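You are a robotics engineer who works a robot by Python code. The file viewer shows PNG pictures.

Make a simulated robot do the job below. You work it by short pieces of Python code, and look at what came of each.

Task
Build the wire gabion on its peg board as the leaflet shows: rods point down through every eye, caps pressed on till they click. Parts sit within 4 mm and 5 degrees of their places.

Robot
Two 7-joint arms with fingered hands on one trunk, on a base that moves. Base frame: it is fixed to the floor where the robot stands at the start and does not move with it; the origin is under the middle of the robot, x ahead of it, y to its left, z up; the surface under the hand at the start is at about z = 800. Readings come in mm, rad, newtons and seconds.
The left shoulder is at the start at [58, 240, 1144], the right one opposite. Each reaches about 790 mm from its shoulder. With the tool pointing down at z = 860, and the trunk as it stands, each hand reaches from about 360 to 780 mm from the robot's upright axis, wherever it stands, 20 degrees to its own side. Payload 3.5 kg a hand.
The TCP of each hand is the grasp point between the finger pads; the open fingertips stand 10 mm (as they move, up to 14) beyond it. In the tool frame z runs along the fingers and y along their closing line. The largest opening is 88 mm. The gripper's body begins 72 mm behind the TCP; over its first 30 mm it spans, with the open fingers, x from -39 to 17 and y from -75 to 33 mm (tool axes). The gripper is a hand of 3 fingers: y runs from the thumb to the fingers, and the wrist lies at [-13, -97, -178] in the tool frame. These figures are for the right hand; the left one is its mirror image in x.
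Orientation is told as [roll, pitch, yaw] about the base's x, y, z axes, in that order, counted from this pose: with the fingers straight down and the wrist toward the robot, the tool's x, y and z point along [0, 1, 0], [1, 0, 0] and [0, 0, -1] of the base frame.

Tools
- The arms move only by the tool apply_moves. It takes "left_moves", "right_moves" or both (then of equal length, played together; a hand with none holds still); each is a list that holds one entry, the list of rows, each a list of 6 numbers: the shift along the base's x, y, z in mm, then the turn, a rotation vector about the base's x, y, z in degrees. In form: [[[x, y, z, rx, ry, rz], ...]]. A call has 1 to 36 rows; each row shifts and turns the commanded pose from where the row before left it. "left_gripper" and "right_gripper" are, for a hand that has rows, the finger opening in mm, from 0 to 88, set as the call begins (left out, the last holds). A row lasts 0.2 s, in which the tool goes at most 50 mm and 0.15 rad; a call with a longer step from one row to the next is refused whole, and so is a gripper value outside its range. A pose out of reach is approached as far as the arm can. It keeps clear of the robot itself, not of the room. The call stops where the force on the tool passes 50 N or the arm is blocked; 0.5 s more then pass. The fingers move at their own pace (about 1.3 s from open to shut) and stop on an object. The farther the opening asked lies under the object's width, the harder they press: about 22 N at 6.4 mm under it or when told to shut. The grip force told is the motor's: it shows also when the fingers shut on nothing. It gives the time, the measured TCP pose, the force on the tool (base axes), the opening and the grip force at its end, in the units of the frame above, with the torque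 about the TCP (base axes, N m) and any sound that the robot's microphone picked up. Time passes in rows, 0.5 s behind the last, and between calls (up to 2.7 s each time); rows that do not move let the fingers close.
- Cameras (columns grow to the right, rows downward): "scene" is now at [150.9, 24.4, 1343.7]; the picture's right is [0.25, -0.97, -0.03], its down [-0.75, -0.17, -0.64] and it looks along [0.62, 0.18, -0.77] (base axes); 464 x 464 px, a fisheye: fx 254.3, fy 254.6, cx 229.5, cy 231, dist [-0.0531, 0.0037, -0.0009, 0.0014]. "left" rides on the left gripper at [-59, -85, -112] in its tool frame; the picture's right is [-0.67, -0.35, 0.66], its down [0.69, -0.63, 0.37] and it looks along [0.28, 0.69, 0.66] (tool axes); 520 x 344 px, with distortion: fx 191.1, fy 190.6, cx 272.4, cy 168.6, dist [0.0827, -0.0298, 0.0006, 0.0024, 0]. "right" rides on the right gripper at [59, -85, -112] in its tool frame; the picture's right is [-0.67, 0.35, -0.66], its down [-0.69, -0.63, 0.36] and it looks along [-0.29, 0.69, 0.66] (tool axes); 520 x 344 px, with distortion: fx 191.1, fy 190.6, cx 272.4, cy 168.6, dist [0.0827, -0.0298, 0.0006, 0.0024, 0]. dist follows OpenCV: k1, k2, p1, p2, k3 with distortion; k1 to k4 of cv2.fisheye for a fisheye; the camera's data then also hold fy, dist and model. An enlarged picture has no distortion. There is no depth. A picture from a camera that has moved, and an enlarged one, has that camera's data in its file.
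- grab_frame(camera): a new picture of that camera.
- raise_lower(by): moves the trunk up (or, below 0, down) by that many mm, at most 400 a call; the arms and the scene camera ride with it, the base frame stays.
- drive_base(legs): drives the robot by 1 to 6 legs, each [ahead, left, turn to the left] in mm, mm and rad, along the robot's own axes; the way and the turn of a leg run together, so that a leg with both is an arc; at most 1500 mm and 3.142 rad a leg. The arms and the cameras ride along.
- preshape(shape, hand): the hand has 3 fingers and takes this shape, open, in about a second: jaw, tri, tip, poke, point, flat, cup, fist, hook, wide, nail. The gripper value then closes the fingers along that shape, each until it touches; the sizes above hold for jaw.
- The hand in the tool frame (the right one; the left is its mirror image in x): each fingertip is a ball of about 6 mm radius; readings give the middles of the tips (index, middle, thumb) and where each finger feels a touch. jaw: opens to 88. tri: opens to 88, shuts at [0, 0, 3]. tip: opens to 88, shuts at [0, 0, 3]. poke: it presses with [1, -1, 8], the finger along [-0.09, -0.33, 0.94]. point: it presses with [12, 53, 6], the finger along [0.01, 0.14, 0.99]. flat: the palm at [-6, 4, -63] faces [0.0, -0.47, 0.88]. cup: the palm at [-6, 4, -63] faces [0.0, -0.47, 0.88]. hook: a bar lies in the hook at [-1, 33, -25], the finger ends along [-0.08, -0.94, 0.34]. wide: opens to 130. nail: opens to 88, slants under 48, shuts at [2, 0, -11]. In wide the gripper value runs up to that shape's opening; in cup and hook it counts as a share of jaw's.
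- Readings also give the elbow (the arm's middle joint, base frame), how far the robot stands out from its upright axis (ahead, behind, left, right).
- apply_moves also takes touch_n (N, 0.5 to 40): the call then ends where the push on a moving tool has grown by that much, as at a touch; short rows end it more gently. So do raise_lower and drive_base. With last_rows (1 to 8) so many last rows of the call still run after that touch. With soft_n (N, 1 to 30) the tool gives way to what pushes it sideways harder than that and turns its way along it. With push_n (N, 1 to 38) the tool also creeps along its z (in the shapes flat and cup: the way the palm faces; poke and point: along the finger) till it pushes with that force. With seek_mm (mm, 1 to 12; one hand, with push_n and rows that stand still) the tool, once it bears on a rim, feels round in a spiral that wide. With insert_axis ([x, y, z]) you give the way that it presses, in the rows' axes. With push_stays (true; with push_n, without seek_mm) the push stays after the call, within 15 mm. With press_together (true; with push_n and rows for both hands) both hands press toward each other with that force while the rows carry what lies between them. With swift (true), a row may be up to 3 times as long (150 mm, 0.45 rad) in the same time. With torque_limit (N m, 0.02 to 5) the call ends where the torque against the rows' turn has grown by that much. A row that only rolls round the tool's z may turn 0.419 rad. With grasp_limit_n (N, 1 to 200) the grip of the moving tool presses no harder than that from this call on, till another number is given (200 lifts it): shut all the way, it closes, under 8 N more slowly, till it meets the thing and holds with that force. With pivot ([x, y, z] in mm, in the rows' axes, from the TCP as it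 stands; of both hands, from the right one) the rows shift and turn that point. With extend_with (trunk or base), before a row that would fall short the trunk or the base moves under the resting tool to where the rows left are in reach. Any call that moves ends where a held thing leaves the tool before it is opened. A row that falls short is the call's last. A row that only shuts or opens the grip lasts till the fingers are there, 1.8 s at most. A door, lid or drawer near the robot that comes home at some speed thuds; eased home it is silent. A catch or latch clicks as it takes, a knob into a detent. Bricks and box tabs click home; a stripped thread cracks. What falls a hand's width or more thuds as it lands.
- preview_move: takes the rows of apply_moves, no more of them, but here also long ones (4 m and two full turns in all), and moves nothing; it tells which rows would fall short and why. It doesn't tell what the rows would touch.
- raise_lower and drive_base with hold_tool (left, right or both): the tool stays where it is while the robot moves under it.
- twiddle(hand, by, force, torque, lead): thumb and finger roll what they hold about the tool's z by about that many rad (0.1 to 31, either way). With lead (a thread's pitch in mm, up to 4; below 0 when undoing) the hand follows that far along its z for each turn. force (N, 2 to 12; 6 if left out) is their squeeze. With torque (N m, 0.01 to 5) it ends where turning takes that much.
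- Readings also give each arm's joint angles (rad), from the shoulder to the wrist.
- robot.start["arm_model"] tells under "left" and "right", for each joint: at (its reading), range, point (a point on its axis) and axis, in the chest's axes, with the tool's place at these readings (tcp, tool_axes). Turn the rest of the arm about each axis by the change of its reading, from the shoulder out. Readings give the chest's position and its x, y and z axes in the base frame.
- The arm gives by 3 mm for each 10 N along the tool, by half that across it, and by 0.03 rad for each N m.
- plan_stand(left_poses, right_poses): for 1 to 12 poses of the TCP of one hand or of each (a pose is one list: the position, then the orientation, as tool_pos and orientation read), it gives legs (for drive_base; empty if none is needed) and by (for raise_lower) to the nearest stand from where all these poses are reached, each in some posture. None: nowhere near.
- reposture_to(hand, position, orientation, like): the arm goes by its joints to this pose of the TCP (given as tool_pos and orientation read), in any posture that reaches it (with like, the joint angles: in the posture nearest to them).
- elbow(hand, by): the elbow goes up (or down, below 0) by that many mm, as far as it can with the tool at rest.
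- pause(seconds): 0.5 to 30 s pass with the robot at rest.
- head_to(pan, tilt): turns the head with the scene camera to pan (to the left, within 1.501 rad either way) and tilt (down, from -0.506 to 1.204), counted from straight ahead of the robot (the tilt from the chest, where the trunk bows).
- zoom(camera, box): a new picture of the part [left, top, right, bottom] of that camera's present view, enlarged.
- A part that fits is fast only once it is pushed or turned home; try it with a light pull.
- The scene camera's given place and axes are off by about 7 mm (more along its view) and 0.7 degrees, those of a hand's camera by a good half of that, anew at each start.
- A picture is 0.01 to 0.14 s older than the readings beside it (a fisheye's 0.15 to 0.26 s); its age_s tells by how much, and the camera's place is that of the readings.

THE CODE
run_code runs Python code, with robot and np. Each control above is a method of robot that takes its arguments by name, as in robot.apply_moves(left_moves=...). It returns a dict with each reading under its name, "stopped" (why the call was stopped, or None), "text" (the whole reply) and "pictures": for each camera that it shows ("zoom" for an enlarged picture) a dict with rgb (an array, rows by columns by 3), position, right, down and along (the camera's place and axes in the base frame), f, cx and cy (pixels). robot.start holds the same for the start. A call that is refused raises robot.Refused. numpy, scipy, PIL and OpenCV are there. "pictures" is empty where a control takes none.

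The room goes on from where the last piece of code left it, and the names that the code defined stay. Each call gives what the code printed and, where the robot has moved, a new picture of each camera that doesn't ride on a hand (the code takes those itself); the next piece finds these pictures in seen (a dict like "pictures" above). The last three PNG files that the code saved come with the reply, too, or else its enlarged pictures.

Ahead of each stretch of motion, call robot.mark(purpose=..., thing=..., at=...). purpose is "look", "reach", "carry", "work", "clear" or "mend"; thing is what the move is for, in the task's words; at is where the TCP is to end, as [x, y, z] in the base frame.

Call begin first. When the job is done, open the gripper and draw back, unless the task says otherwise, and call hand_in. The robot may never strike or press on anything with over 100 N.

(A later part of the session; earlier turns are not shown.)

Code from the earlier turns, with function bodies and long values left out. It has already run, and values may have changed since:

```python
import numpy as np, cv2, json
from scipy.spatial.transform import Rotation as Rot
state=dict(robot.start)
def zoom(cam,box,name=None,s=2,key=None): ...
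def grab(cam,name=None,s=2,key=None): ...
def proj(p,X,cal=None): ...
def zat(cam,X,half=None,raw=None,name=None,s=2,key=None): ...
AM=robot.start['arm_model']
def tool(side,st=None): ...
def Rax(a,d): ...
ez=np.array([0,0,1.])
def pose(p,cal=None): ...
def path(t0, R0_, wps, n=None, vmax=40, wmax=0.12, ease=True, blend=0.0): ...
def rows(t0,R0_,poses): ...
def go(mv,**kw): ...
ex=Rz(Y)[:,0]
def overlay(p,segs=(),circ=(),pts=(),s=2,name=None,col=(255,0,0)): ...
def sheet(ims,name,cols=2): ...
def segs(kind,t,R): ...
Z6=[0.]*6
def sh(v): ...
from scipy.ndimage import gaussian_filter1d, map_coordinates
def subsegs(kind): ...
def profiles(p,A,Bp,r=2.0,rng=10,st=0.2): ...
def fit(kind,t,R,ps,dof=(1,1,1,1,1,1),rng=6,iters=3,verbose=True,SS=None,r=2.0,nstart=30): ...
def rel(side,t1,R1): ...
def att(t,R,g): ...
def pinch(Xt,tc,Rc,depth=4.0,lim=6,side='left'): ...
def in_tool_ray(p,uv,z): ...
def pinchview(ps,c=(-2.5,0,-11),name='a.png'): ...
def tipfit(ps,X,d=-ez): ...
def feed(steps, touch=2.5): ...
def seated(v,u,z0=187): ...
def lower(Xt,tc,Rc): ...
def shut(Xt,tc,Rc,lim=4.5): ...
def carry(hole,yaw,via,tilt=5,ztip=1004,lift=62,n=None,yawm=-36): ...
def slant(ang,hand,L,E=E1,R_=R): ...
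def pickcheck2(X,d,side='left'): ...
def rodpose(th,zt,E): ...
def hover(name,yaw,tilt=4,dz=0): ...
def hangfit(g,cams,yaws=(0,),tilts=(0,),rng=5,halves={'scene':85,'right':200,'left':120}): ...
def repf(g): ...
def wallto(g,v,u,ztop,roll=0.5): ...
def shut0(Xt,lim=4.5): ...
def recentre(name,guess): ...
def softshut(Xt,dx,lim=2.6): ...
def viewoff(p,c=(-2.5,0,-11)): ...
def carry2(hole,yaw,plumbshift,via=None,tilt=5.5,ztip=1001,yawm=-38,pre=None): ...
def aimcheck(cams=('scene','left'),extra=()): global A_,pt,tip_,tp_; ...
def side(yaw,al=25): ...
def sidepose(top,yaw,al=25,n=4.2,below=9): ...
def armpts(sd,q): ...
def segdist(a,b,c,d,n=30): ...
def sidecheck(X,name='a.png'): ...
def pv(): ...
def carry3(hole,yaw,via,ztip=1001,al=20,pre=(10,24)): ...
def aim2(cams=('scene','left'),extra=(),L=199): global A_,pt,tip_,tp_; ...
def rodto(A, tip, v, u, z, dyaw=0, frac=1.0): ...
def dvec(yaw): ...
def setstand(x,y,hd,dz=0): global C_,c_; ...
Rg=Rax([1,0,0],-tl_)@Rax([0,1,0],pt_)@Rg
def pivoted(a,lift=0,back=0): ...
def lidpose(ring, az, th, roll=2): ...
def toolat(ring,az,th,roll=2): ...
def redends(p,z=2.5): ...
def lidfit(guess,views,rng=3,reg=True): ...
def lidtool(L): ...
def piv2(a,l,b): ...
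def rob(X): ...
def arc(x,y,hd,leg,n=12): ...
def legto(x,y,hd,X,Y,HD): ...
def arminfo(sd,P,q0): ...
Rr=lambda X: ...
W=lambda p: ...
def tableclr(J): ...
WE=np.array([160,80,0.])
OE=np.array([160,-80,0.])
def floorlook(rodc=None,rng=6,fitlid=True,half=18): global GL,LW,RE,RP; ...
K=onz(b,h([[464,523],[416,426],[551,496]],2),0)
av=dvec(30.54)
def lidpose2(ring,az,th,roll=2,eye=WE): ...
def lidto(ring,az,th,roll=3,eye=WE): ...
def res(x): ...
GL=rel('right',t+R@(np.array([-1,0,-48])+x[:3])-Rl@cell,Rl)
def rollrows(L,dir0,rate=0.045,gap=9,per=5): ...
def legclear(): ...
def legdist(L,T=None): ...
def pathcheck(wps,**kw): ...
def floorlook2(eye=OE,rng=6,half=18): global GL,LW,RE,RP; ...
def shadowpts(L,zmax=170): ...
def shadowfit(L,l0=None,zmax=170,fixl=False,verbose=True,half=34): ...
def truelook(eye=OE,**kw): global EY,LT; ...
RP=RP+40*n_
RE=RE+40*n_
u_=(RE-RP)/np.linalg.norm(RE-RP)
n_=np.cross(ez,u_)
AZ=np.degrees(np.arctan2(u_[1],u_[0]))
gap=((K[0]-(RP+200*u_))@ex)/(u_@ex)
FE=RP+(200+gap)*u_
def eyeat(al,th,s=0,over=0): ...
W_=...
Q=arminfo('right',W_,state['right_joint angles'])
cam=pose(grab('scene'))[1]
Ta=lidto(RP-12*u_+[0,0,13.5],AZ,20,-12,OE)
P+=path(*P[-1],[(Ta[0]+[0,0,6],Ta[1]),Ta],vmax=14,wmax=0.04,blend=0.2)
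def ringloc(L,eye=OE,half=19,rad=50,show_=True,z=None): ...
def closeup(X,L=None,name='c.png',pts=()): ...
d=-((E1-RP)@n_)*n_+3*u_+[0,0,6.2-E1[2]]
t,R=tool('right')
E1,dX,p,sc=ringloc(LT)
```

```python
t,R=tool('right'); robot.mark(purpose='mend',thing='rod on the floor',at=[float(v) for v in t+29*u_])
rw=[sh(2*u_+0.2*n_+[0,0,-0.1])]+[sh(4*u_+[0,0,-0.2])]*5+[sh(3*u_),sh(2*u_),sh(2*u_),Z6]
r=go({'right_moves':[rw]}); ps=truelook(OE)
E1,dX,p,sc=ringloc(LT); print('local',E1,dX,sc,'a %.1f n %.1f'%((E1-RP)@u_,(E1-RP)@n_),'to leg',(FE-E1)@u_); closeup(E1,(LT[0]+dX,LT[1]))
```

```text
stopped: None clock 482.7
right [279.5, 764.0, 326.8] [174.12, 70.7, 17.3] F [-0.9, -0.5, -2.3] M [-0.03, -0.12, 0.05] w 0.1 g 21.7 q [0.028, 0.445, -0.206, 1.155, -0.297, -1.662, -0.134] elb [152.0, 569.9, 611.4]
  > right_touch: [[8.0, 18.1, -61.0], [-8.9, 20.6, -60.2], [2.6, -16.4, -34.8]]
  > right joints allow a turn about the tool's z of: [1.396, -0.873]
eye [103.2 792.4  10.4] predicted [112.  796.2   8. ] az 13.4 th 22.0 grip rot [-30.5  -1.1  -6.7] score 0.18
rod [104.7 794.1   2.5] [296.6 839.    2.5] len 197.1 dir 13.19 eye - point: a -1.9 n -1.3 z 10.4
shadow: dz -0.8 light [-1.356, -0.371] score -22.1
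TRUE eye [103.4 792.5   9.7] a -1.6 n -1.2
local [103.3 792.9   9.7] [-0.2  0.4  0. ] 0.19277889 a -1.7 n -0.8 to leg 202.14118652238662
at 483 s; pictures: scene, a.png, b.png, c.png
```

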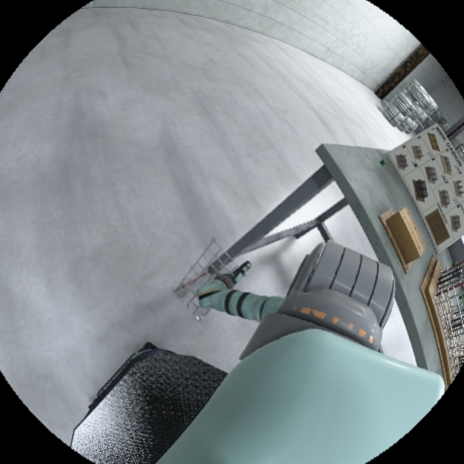

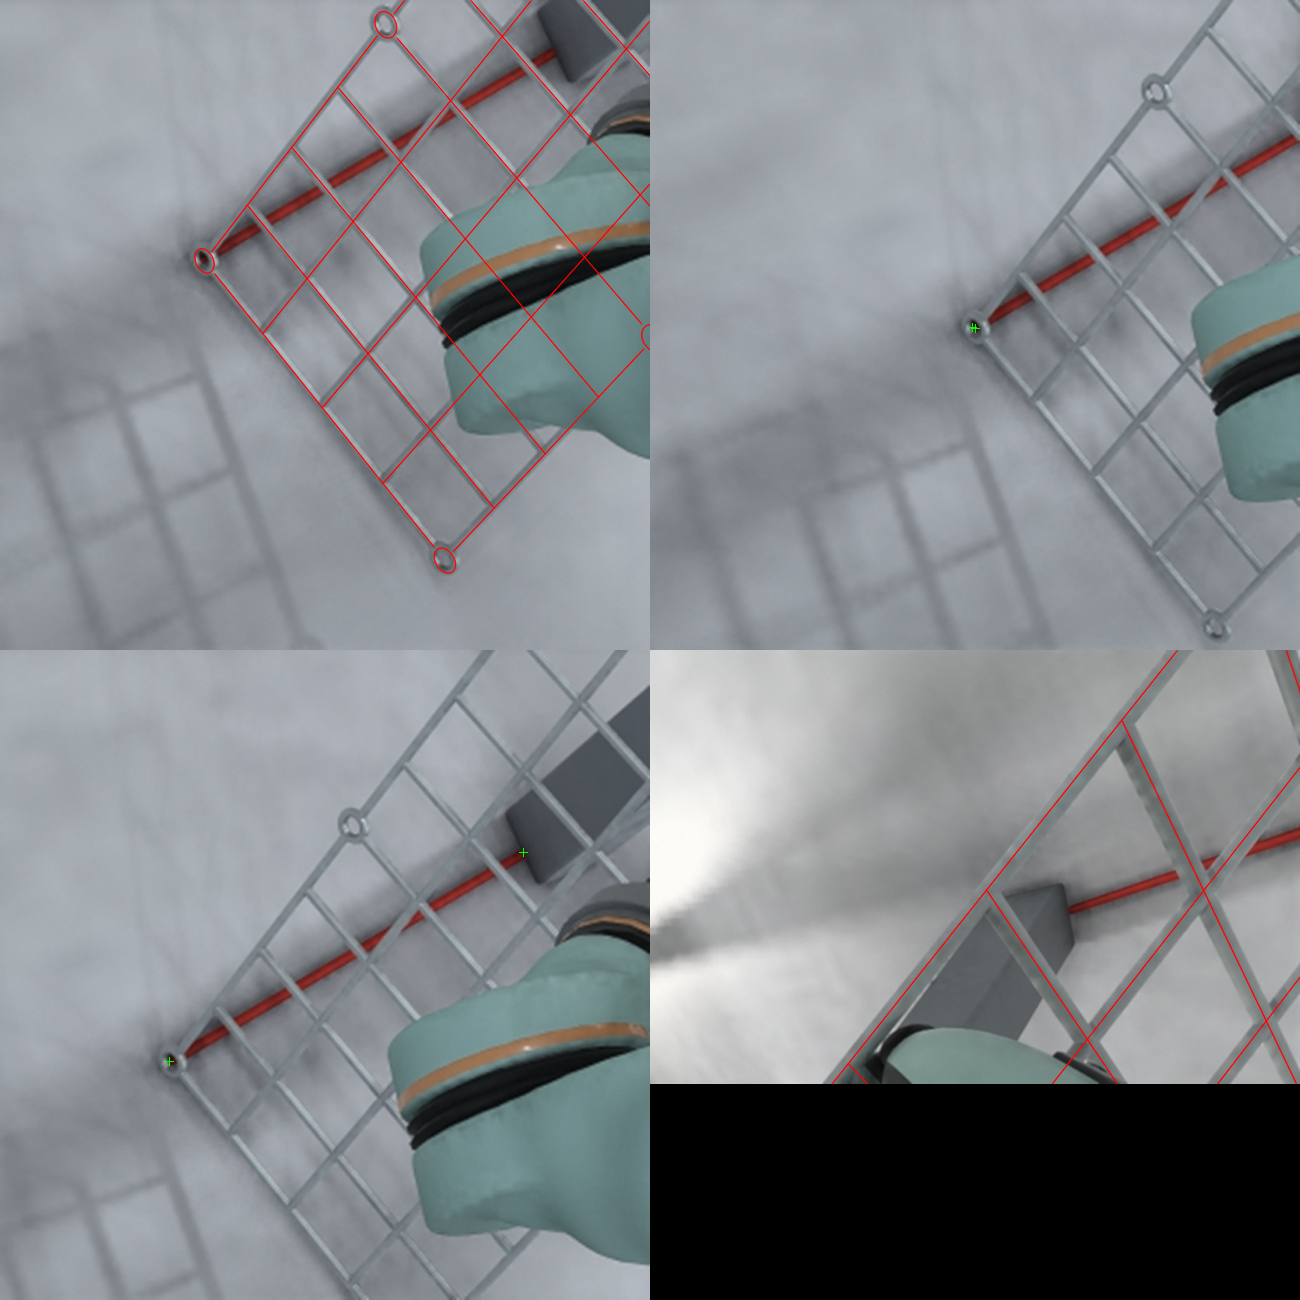

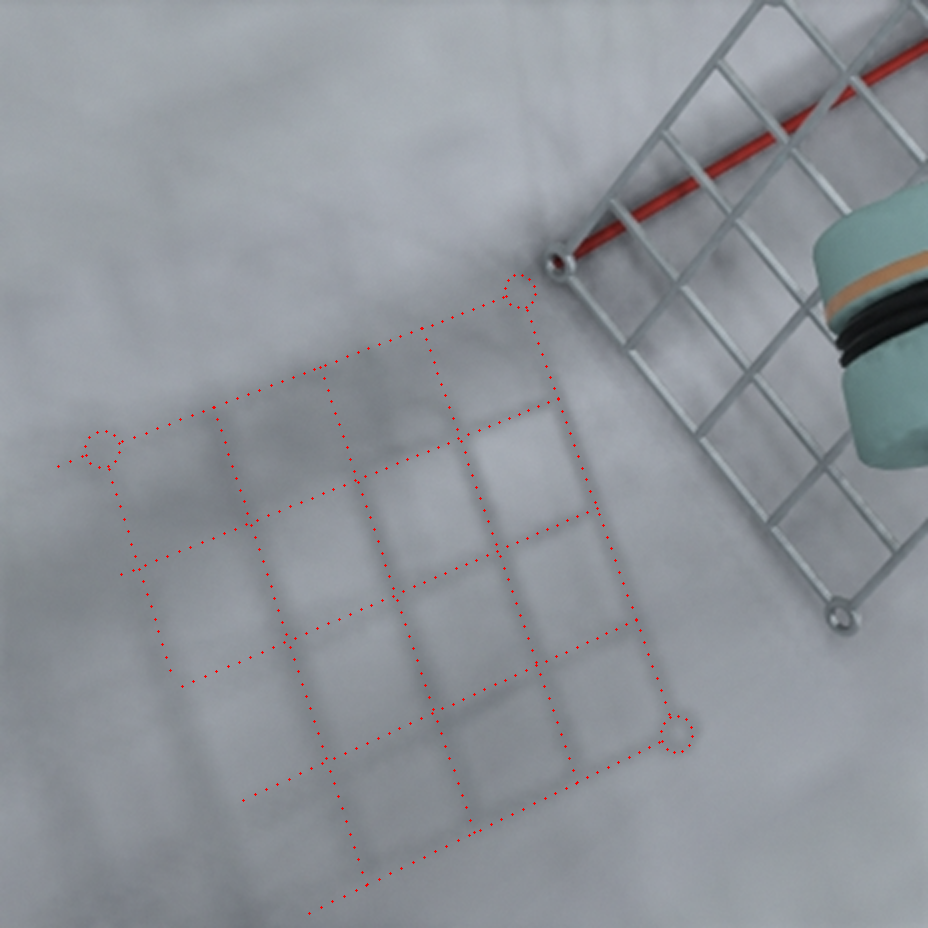

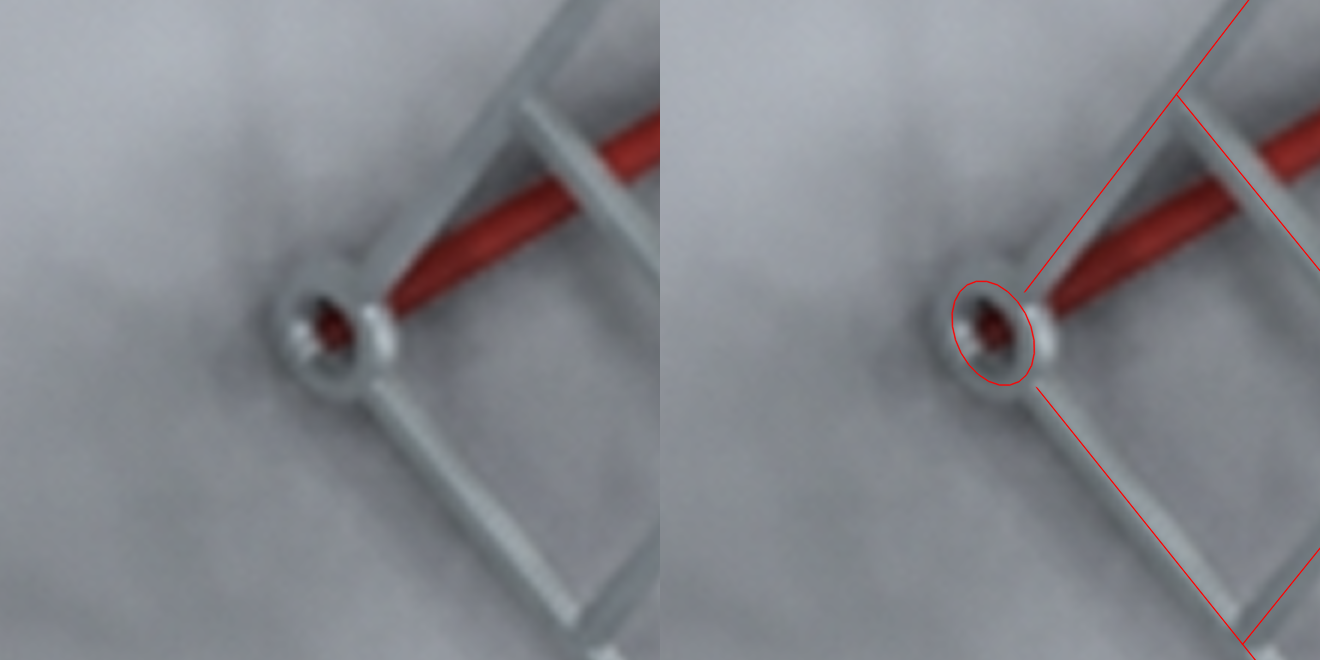

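```python
FE=np.array([297.0,839.2,0.]); u_=dvec(13.2); n_=np.cross(ez,u_)
def tipat(al): a=np.radians(al); return FE+u_*(-2.5*np.sin(a)-200*np.cos(a))+[0,0,2.5*np.cos(a)+200*np.sin(a)]
def liftposes(al0,als,dths,ovs,piv):
    t,R=tool('right'); P=[]
    for al,dth,ov in zip(als,dths,ovs):
        Q=Rax(n_,dth); P.append((piv+Q@(t-piv)+tipat(al)-tipat(al0)+u_*ov,Q@R))
    return P
piv=E1-2*u_+[0,0,-5]
als=np.array([1,1.8,2.8,4,5.4,6.8,8.2,9.6,11,12]); f=(als-0.6)/11.4
P=liftposes(0.6,als,-4*f**1.5,5*f**0.7,piv); t,R=tool('right')
print(np.round(rows(t,R,P),1).tolist())
robot.mark(purpose='mend',thing='rod on the floor',at=[float(v) for v in P[-1][0]])
r=go({'right_moves':[rows(t,R,P)+[Z6]]})
def liftlook():
    global GL,LW,EY
    t,R=tool('right'); Lg=att(t,R,GL)
    ps=[zat('scene',Lg[0]+Lg[1]@[60,0,0],half=44),zat('scene',Lg[0]+Lg[1]@[130,-20,0],half=24),zoom('right',[250,0,460,140]),zoom('right',[200,60,440,300])]
    LW=fit('flat',*Lg,ps,rng=6,verbose=False); GL=rel('right',*LW); EY=LW[0]+LW[1]@OE
    nrm=np.cross(LW[1][:,0],LW[1][:,1]); nrm*=np.sign(nrm@av); d=EY-FE
    print('eye',EY,'pred',Lg[0]+Lg[1]@OE,'az %.1f th %.1f'%(np.degrees(np.arctan2(nrm[1],nrm[0])),-np.degrees(np.arcsin(nrm[2]))),'grip rot',np.degrees(Rot.from_matrix(GL[1]@Rg.T).as_rotvec()).round(1),'dist %.1f al %.1f n %.1f'%(np.linalg.norm(d),np.degrees(np.arctan2(d[2],-d@u_)),d@n_))
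    a=zat('scene',(EY+FE)/2,half=30); b=zoom('right',[300,0,520,146]); p=zat('scene',EY,half=19); uv=proj(p,EY)[0]; c=overlay(p,s=4); x,y=int(uv[0]*4),int(uv[1]*4)
    sheet([overlay(a,s=1.4),c[max(y-325,0):y+325,max(x-325,0):x+325],overlay(b,s=1.25),overlay(ps[1],segs('flat',*LW),s=1.4)],'a.png')
liftlook()
```

```text
[[0.3, 0.1, 1.5, 0.0, -0.0, 0.0], [-0.0, -0.0, 3.1, 0.0, -0.1, 0.0], [-0.5, -0.1, 4.1, 0.0, -0.2, 0.0], [-1.0, -0.2, 5.1, 0.1, -0.3, -0.0], [-1.5, -0.4, 6.1, 0.1, -0.4, 0.0], [-1.9, -0.4, 6.3, 0.1, -0.5, -0.0], [-2.1, -0.5, 6.4, 0.1, -0.6, -0.0], [-2.4, -0.6, 6.5, 0.1, -0.6, 0.0], [-2.6, -0.6, 6.6, 0.2, -0.7, -0.0], [-2.0, -0.5, 4.7, 0.1, -0.5, 0.0]]
stopped: None clock 485.3
right [266.2, 759.4, 376.1] [173.61, 66.63, 16.9] F [0.1, -0.4, -2.6] M [-0.02, -0.25, -0.01] w 0.1 g 21.7 q [-0.075, 0.436, -0.159, 1.398, -0.274, -1.85, -0.178] elb [163.7, 542.0, 625.9]
  > right_touch: [[7.9, 17.9, -60.7], [-9.1, 20.9, -60.3], [1.7, -18.8, -34.6]]
  > right joints allow a turn about the tool's z of: [1.745, -1.396]
eye [119.  795.4  49.2] pred [112.  793.3  48.9] az 12.5 th 16.7 grip rot [-29.4  -0.2  -7.4] dist 189.8 al 15.0 n -2.0
at 485 s; pictures: scene, a.png
```

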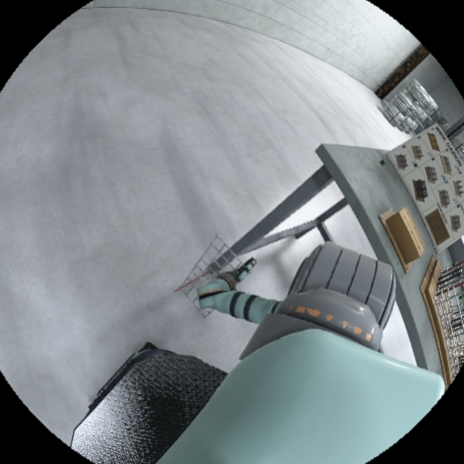

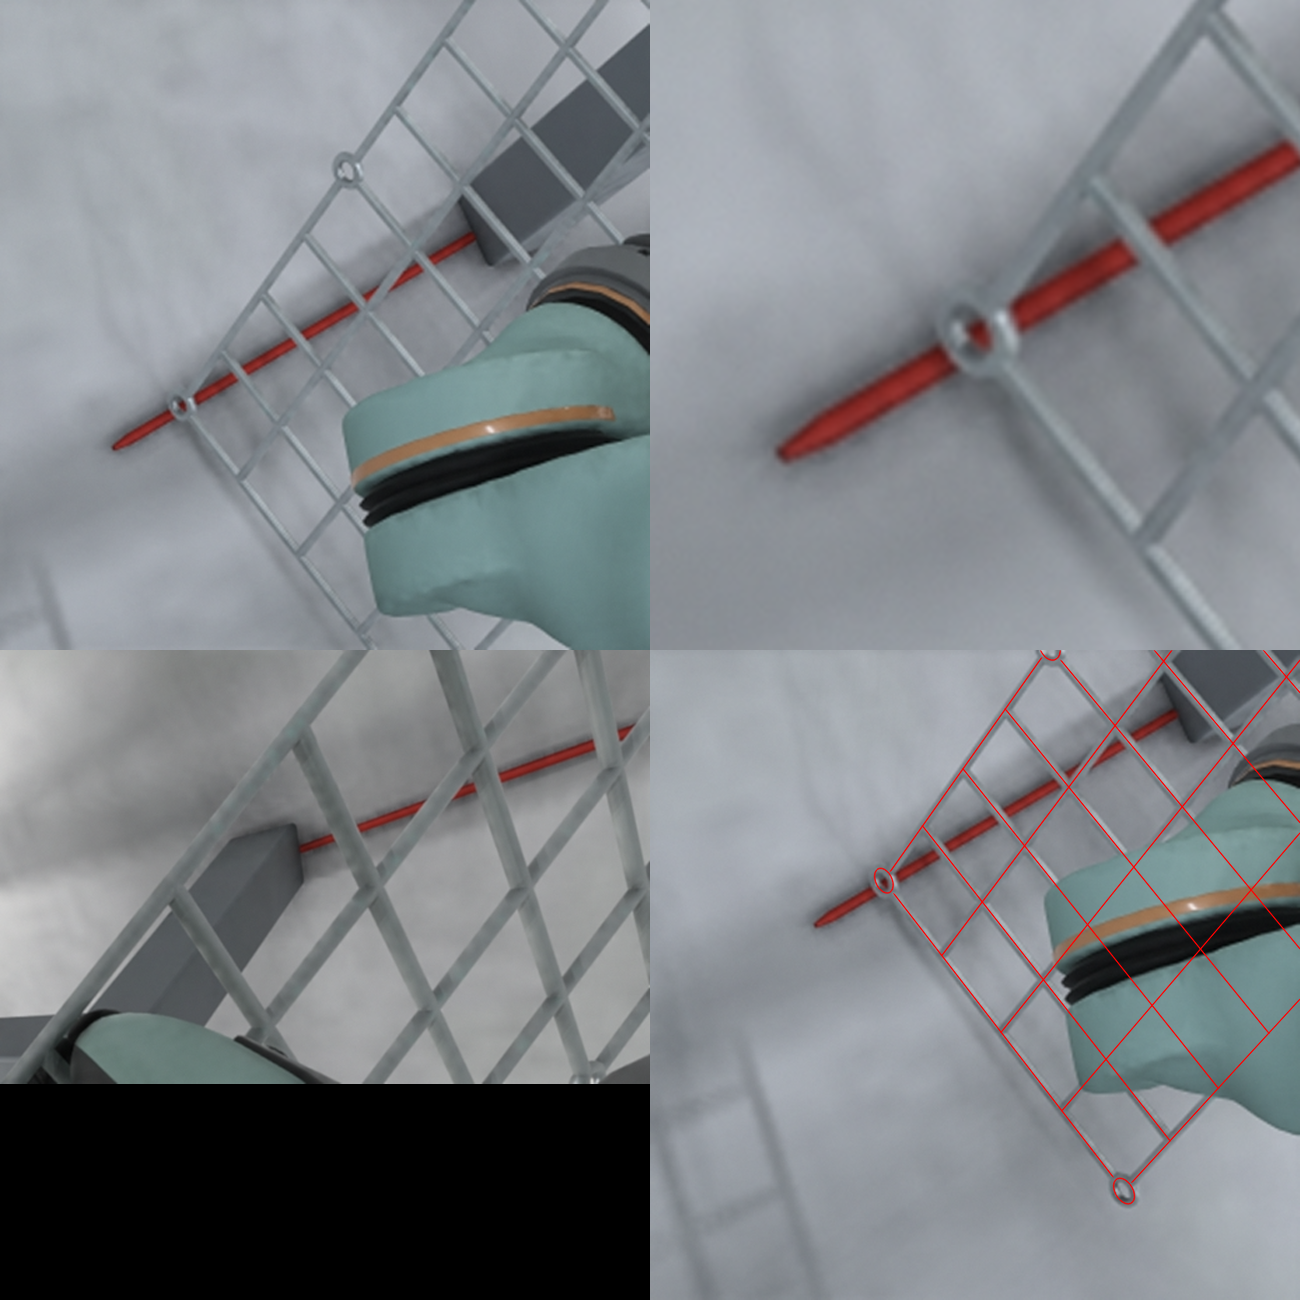

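```python
RP=FE-200*u_+[0,0,2.5]; RE=FE+[0,0,2.5]
t,R=tool('right'); d=RP-10*u_+[0,0,7.5]-EY+1.0*n_*0; print(d)
robot.mark(purpose='mend',thing='rod on the floor',at=[float(v) for v in t+d])
dh=d*[1,1,0]; dv=d*[0,0,1]
r=go({'right_moves':[[sh(dh*0.3+dv*0.1),sh(dh*0.45+dv*0.25),sh(dh*0.25+dv*0.3),sh(dv*0.25),sh(dv*0.1),Z6,Z6,Z6]]}); ps=truelook(OE)
E1,dX,p,sc=ringloc(LT); print('local',E1,dX,sc,'a %.1f n %.1f'%((E1-RP)@u_,(E1-RP)@n_),'to leg',(FE-E1)@u_); closeup(E1,(LT[0]+dX,LT[1]))
```

```text
[-26.4  -4.1 -39.2]
stopped: None clock 486.9
right [240.9, 756.3, 337.9] [173.61, 66.52, 16.9] F [0.5, 0.3, -2.4] M [0.0, -0.24, -0.01] w 0.1 g 21.8 q [0.049, 0.363, -0.201, 1.185, -0.33, -1.827, -0.103] elb [125.3, 556.9, 599.8]
  > left_mean force: [0.37, 0.33, 0.14]
  > right_mean force: [-0.08, -0.18, -3.01]
  > right_touch: [[7.2, 18.3, -60.9], [-9.0, 20.6, -60.3], [1.9, -17.3, -33.9]]
  > right joints allow a turn about the tool's z of: [1.396, -1.047]
eye [ 90.5 792.2   8.9] predicted [ 94.3 792.5  10.7] az 13.0 th 17.5 grip rot [-30.2  -0.6  -6.8] score 0.17
rod [101.1 793.1   2.5] [296.3 838.8   2.5] len 200.4 dir 13.16 eye - point: a -10.6 n 1.5 z 8.9
shadow: dz -0.2 light [-1.362, -0.374] score -22.4
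TRUE eye [ 90.5 792.2   8.7] a -10.5 n 1.5
local [ 90.7 792.3   8.7] [0.2 0.1 0. ] 0.17594957 a -10.3 n 1.6 to leg 211.55874668424593
at 487 s; pictures: scene, a.png, b.png, c.png
```

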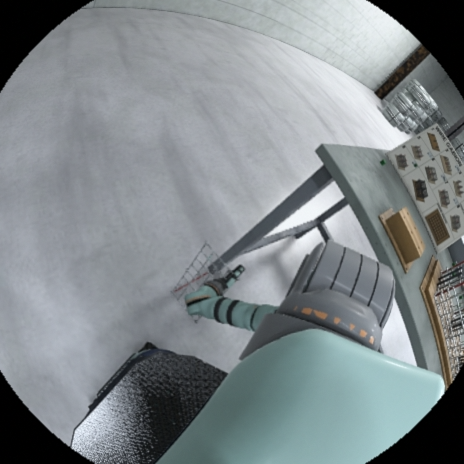

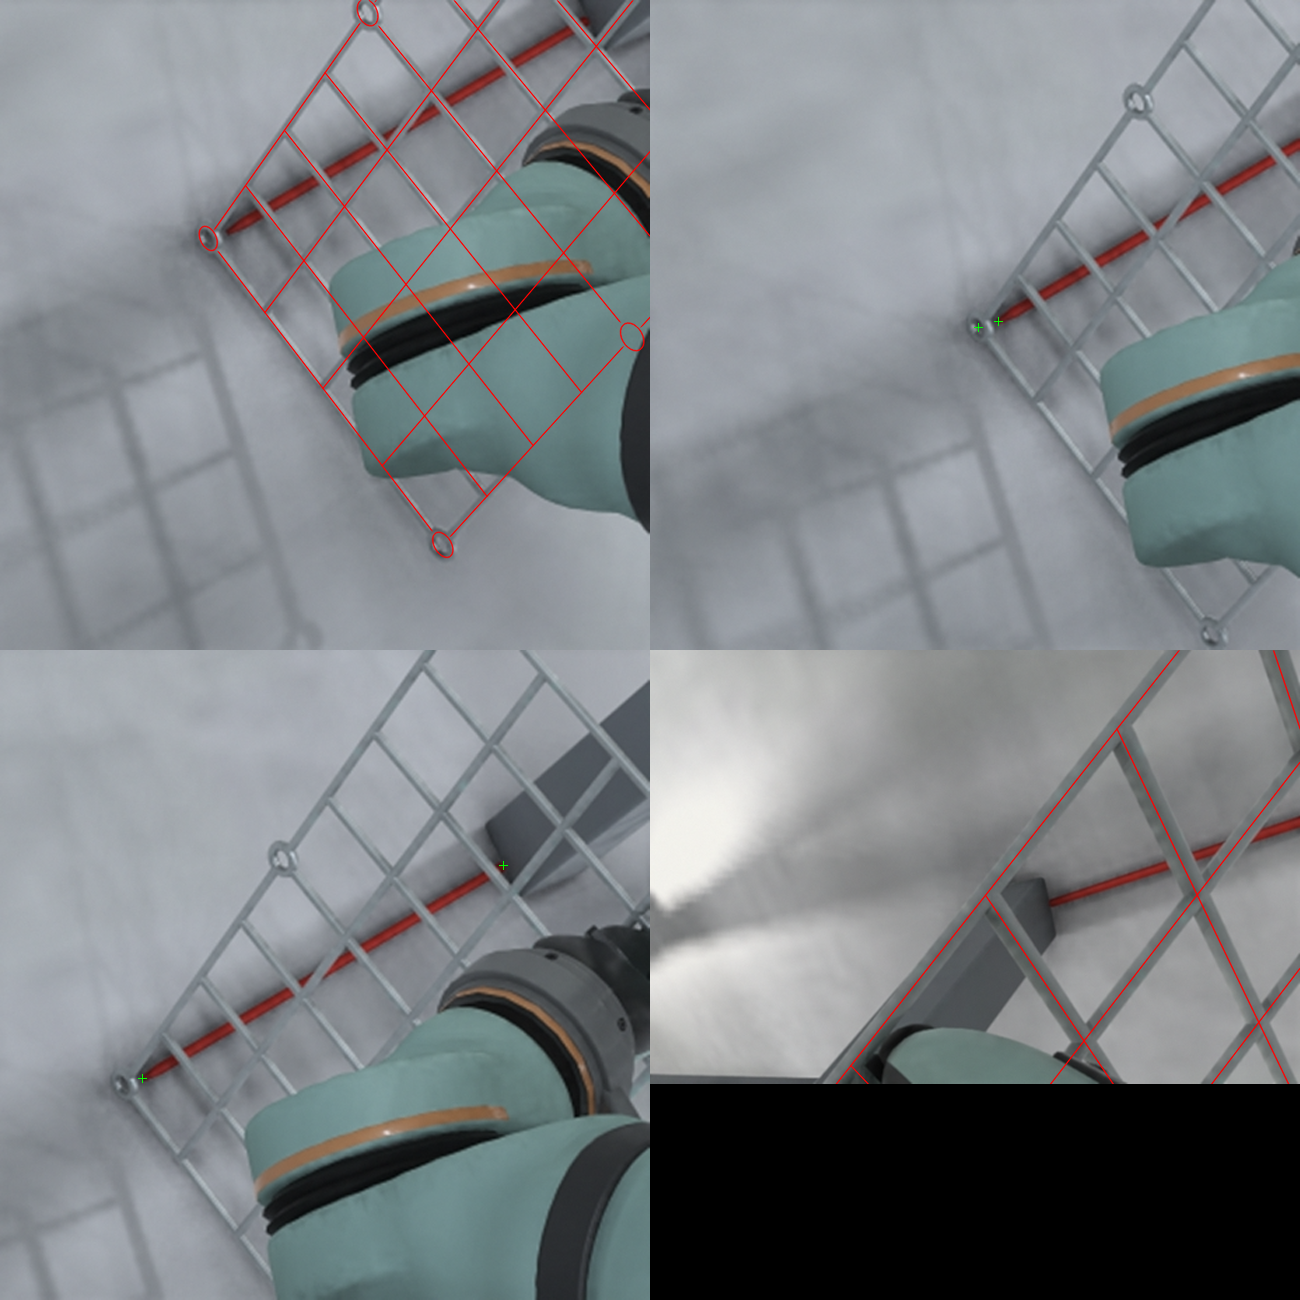

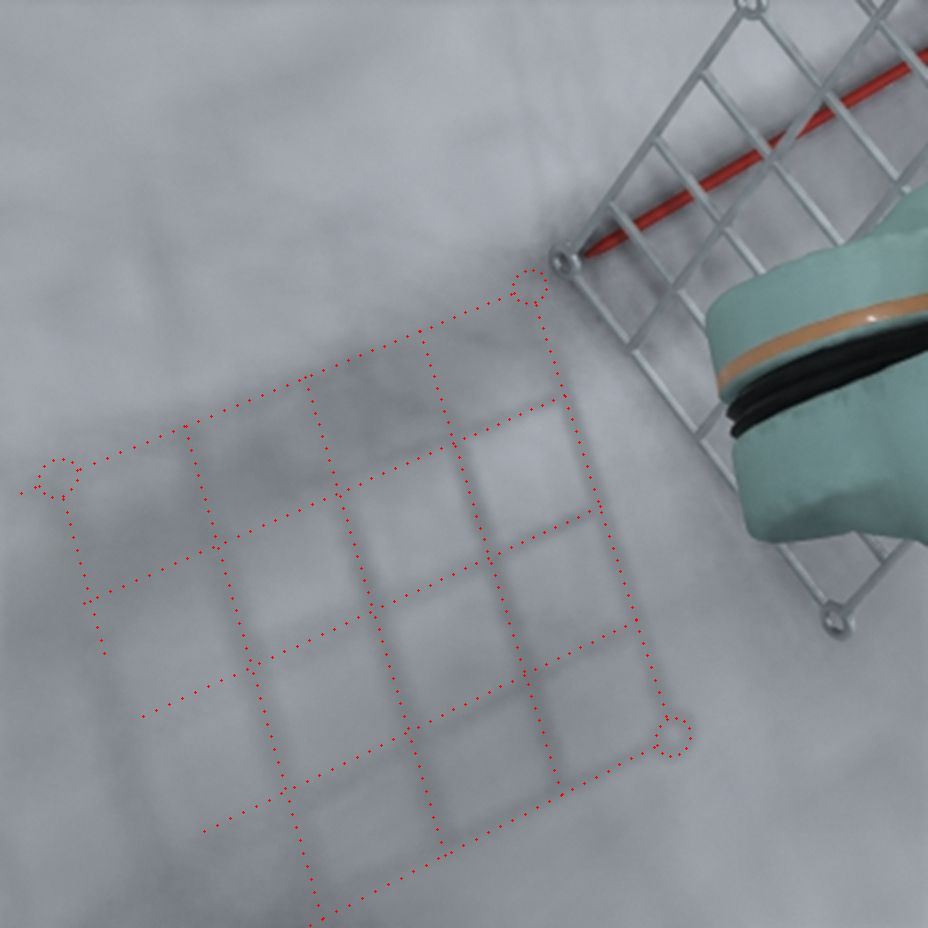

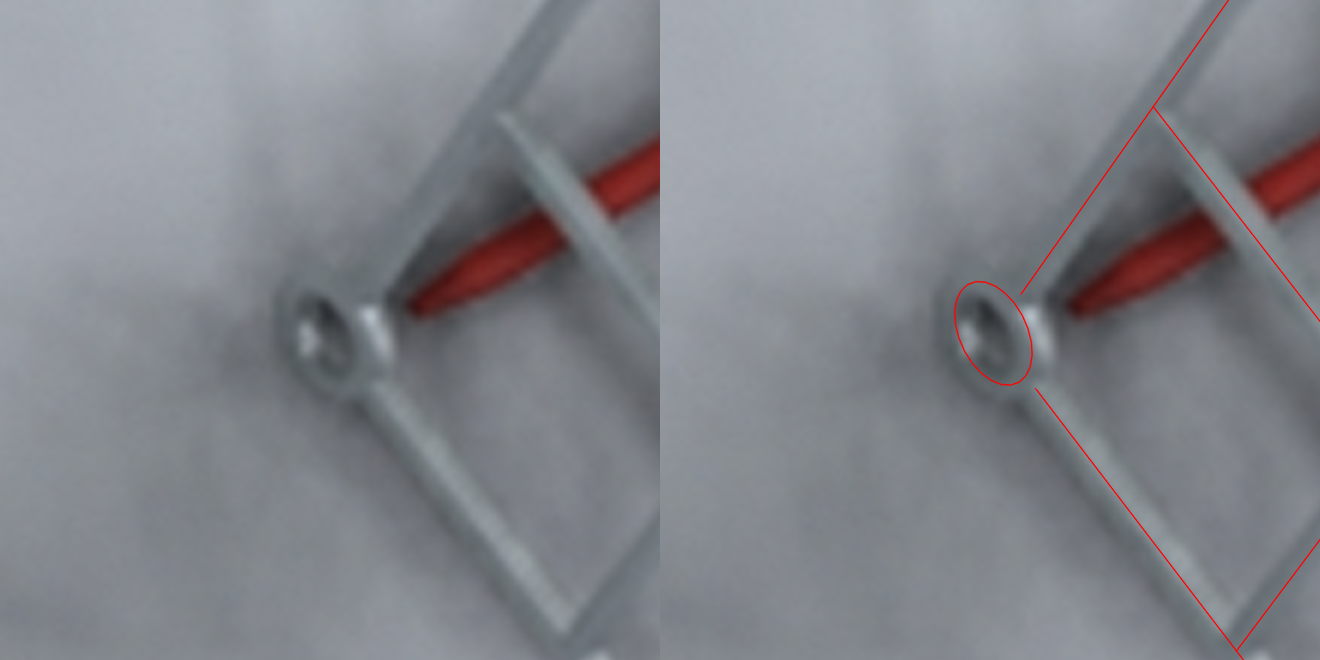

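```python
t,R=tool('right'); rw=[sh(-1.3*n_+2*u_+[0,0,-0.5]),sh(4*u_+[0,0,-0.4]),sh(4*u_+[0,0,-0.4])]+[sh(3*u_+[0,0,-1.05])]*6+[Z6]*4
robot.mark(purpose='mend',thing='rod on the floor',at=[float(v) for v in t+np.array(rw)[:,:3].sum(0)])
GU=GL
r=go({'right_moves':[rw]}); ps=truelook(OE)
E1,dX,p,sc=ringloc(LT); print('local',E1,dX,sc,'a %.1f n %.1f'%((E1-RP)@u_,(E1-RP)@n_),'to leg',(FE-E1)@u_); closeup(E1,(LT[0]+dX,LT[1]))
```

```text
stopped: None clock 489.6
right [266.5, 760.9, 329.4] [173.72, 66.86, 17.02] F [-0.9, 0.3, -2.7] M [-0.03, -0.09, 0.02] w 0.1 g 21.8 q [0.065, 0.407, -0.208, 1.101, -0.328, -1.742, -0.089] elb [133.6, 568.4, 604.0]
  > left_mean force: [-0.08, 0.19, -0.16]
  > right_mean force: [-0.11, 0.01, -2.62]
  > right_touch: [[7.4, 17.0, -60.7], [-9.1, 19.2, -60.2], [1.8, -16.0, -32.5]]
  > right joints allow a turn about the tool's z of: [1.222, -0.873]
eye [100.7 792.3   7.1] predicted [114.1 796.5   1.2] az 13.1 th 20.6 grip rot [-33.   -1.   -6.6] score 0.18
rod [101.3 792.8   2.5] [296.5 838.9   2.5] len 200.6 dir 13.29 eye - point: a -0.6 n -0.3 z 7.1
shadow: dz -0.9 light [-1.363, -0.379] score -22.5
TRUE eye [101.  792.5   6.1] a -0.3 n -0.3
local [100.9 792.3   6.1] [-0.1 -0.1  0. ] 0.1739872 a -0.4 n -0.4 to leg 201.58939441201275
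at 490 s; pictures: scene, a.png, b.png, c.png
```

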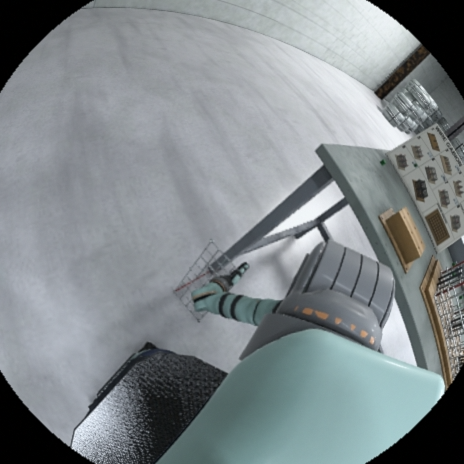

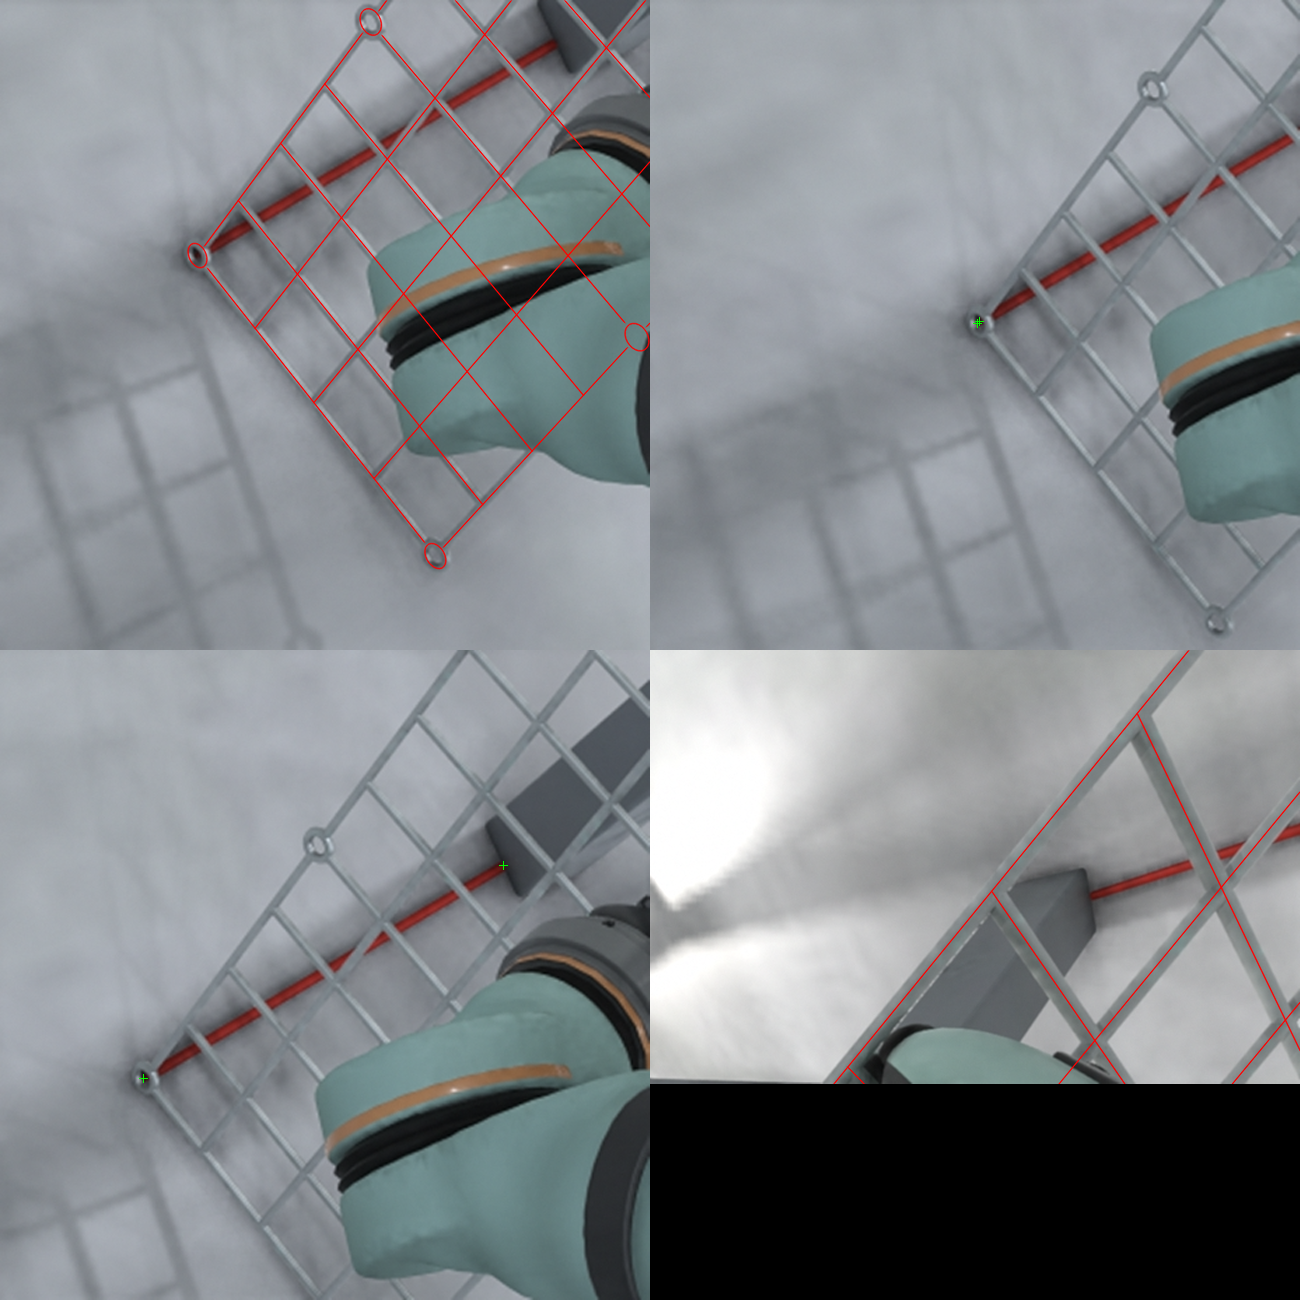

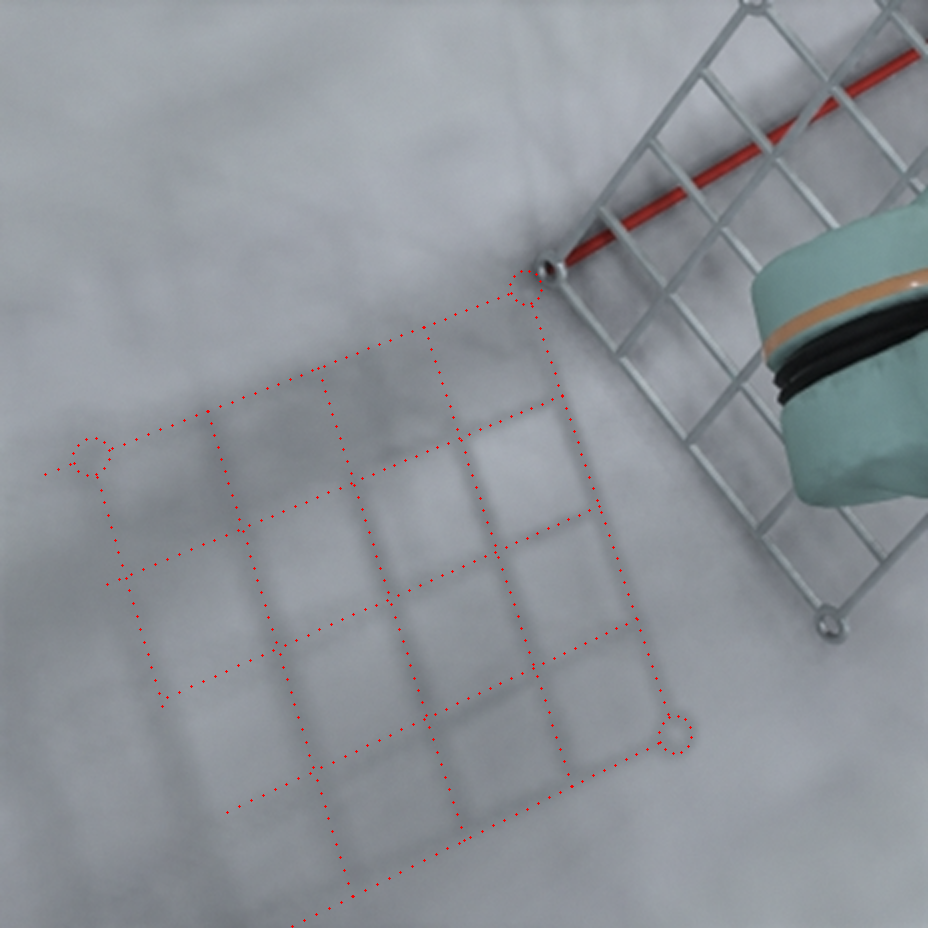

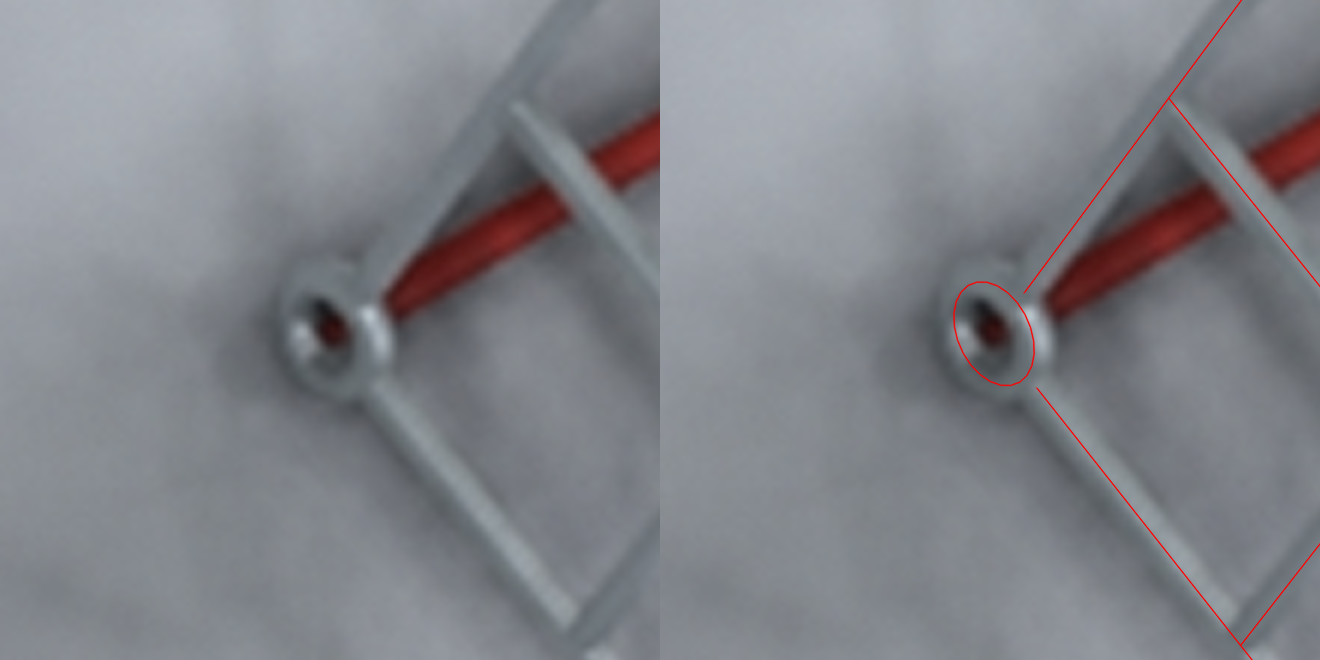

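```python
t,R=tool('right'); rw=[sh(3*u_+[0,0,-1.05])]*5+[Z6]*2
print('leg',legdist(LW,(t+15*u_,R)))
robot.mark(purpose='mend',thing='rod on the floor',at=[float(v) for v in t+np.array(rw)[:,:3].sum(0)])
r=go({'right_moves':[rw]}); ps=truelook(OE)
E1,dX,p,sc=ringloc(LT); print('local',E1,dX,sc,'a %.1f n %.1f'%((E1-RP)@u_,(E1-RP)@n_),'to leg',(FE-E1)@u_); closeup(E1,(LT[0]+dX,LT[1]))
Ms=[]
for i in range(12):
    z=robot.grab_frame(camera='left'); 
    if 'right_wrist_torque' in z: Ms.append(np.r_[z['right_ft_force'],z['right_wrist_torque']])
print(list(z.keys())); 
if Ms: print(np.mean(Ms,0).round(3).tolist(),np.std(Ms,0).round(3).tolist())
```

```text
leg 54
stopped: None clock 491.1
right [281.7, 764.5, 323.8] [173.84, 66.81, 17.02] F [-1.3, -0.3, -2.3] M [-0.01, -0.11, -0.03] w 0.1 g 21.7 q [0.084, 0.428, -0.216, 1.033, -0.333, -1.688, -0.075] elb [136.4, 579.9, 601.6]
  > left_mean force: [-0.01, 0.2, 0.22]
  > right_mean force: [-0.46, -0.49, -3.0]
  > right_touch: [[7.3, 16.6, -61.5], [-10.1, 20.9, -59.5], [2.5, -15.1, -30.3]]
  > right joints allow a turn about the tool's z of: [1.222, -0.698]
eye [101.6 790.7   5.6] predicted [116.2 796.6   1.4] az 12.4 th 23.9 grip rot [-36.4  -1.   -6.7] score 0.18
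rod [101.7 791.3   2.5] [296.4 838.9   2.5] len 200.5 dir 13.75 eye - point: a -0.2 n -0.5 z 5.6
shadow: dz 0.8 light [-1.361, -0.385] score -21.7
TRUE eye [101.4 790.6   6.4] a -0.4 n -0.6
local [101.6 790.5   6.4] [ 0.2 -0.1  0. ] 0.19424057 a -0.3 n -0.7 to leg 201.40771455042426
['stopped', 'text', 'taken', 'pictures']
at 491 s; pictures: scene, a.png, b.png, c.png
```

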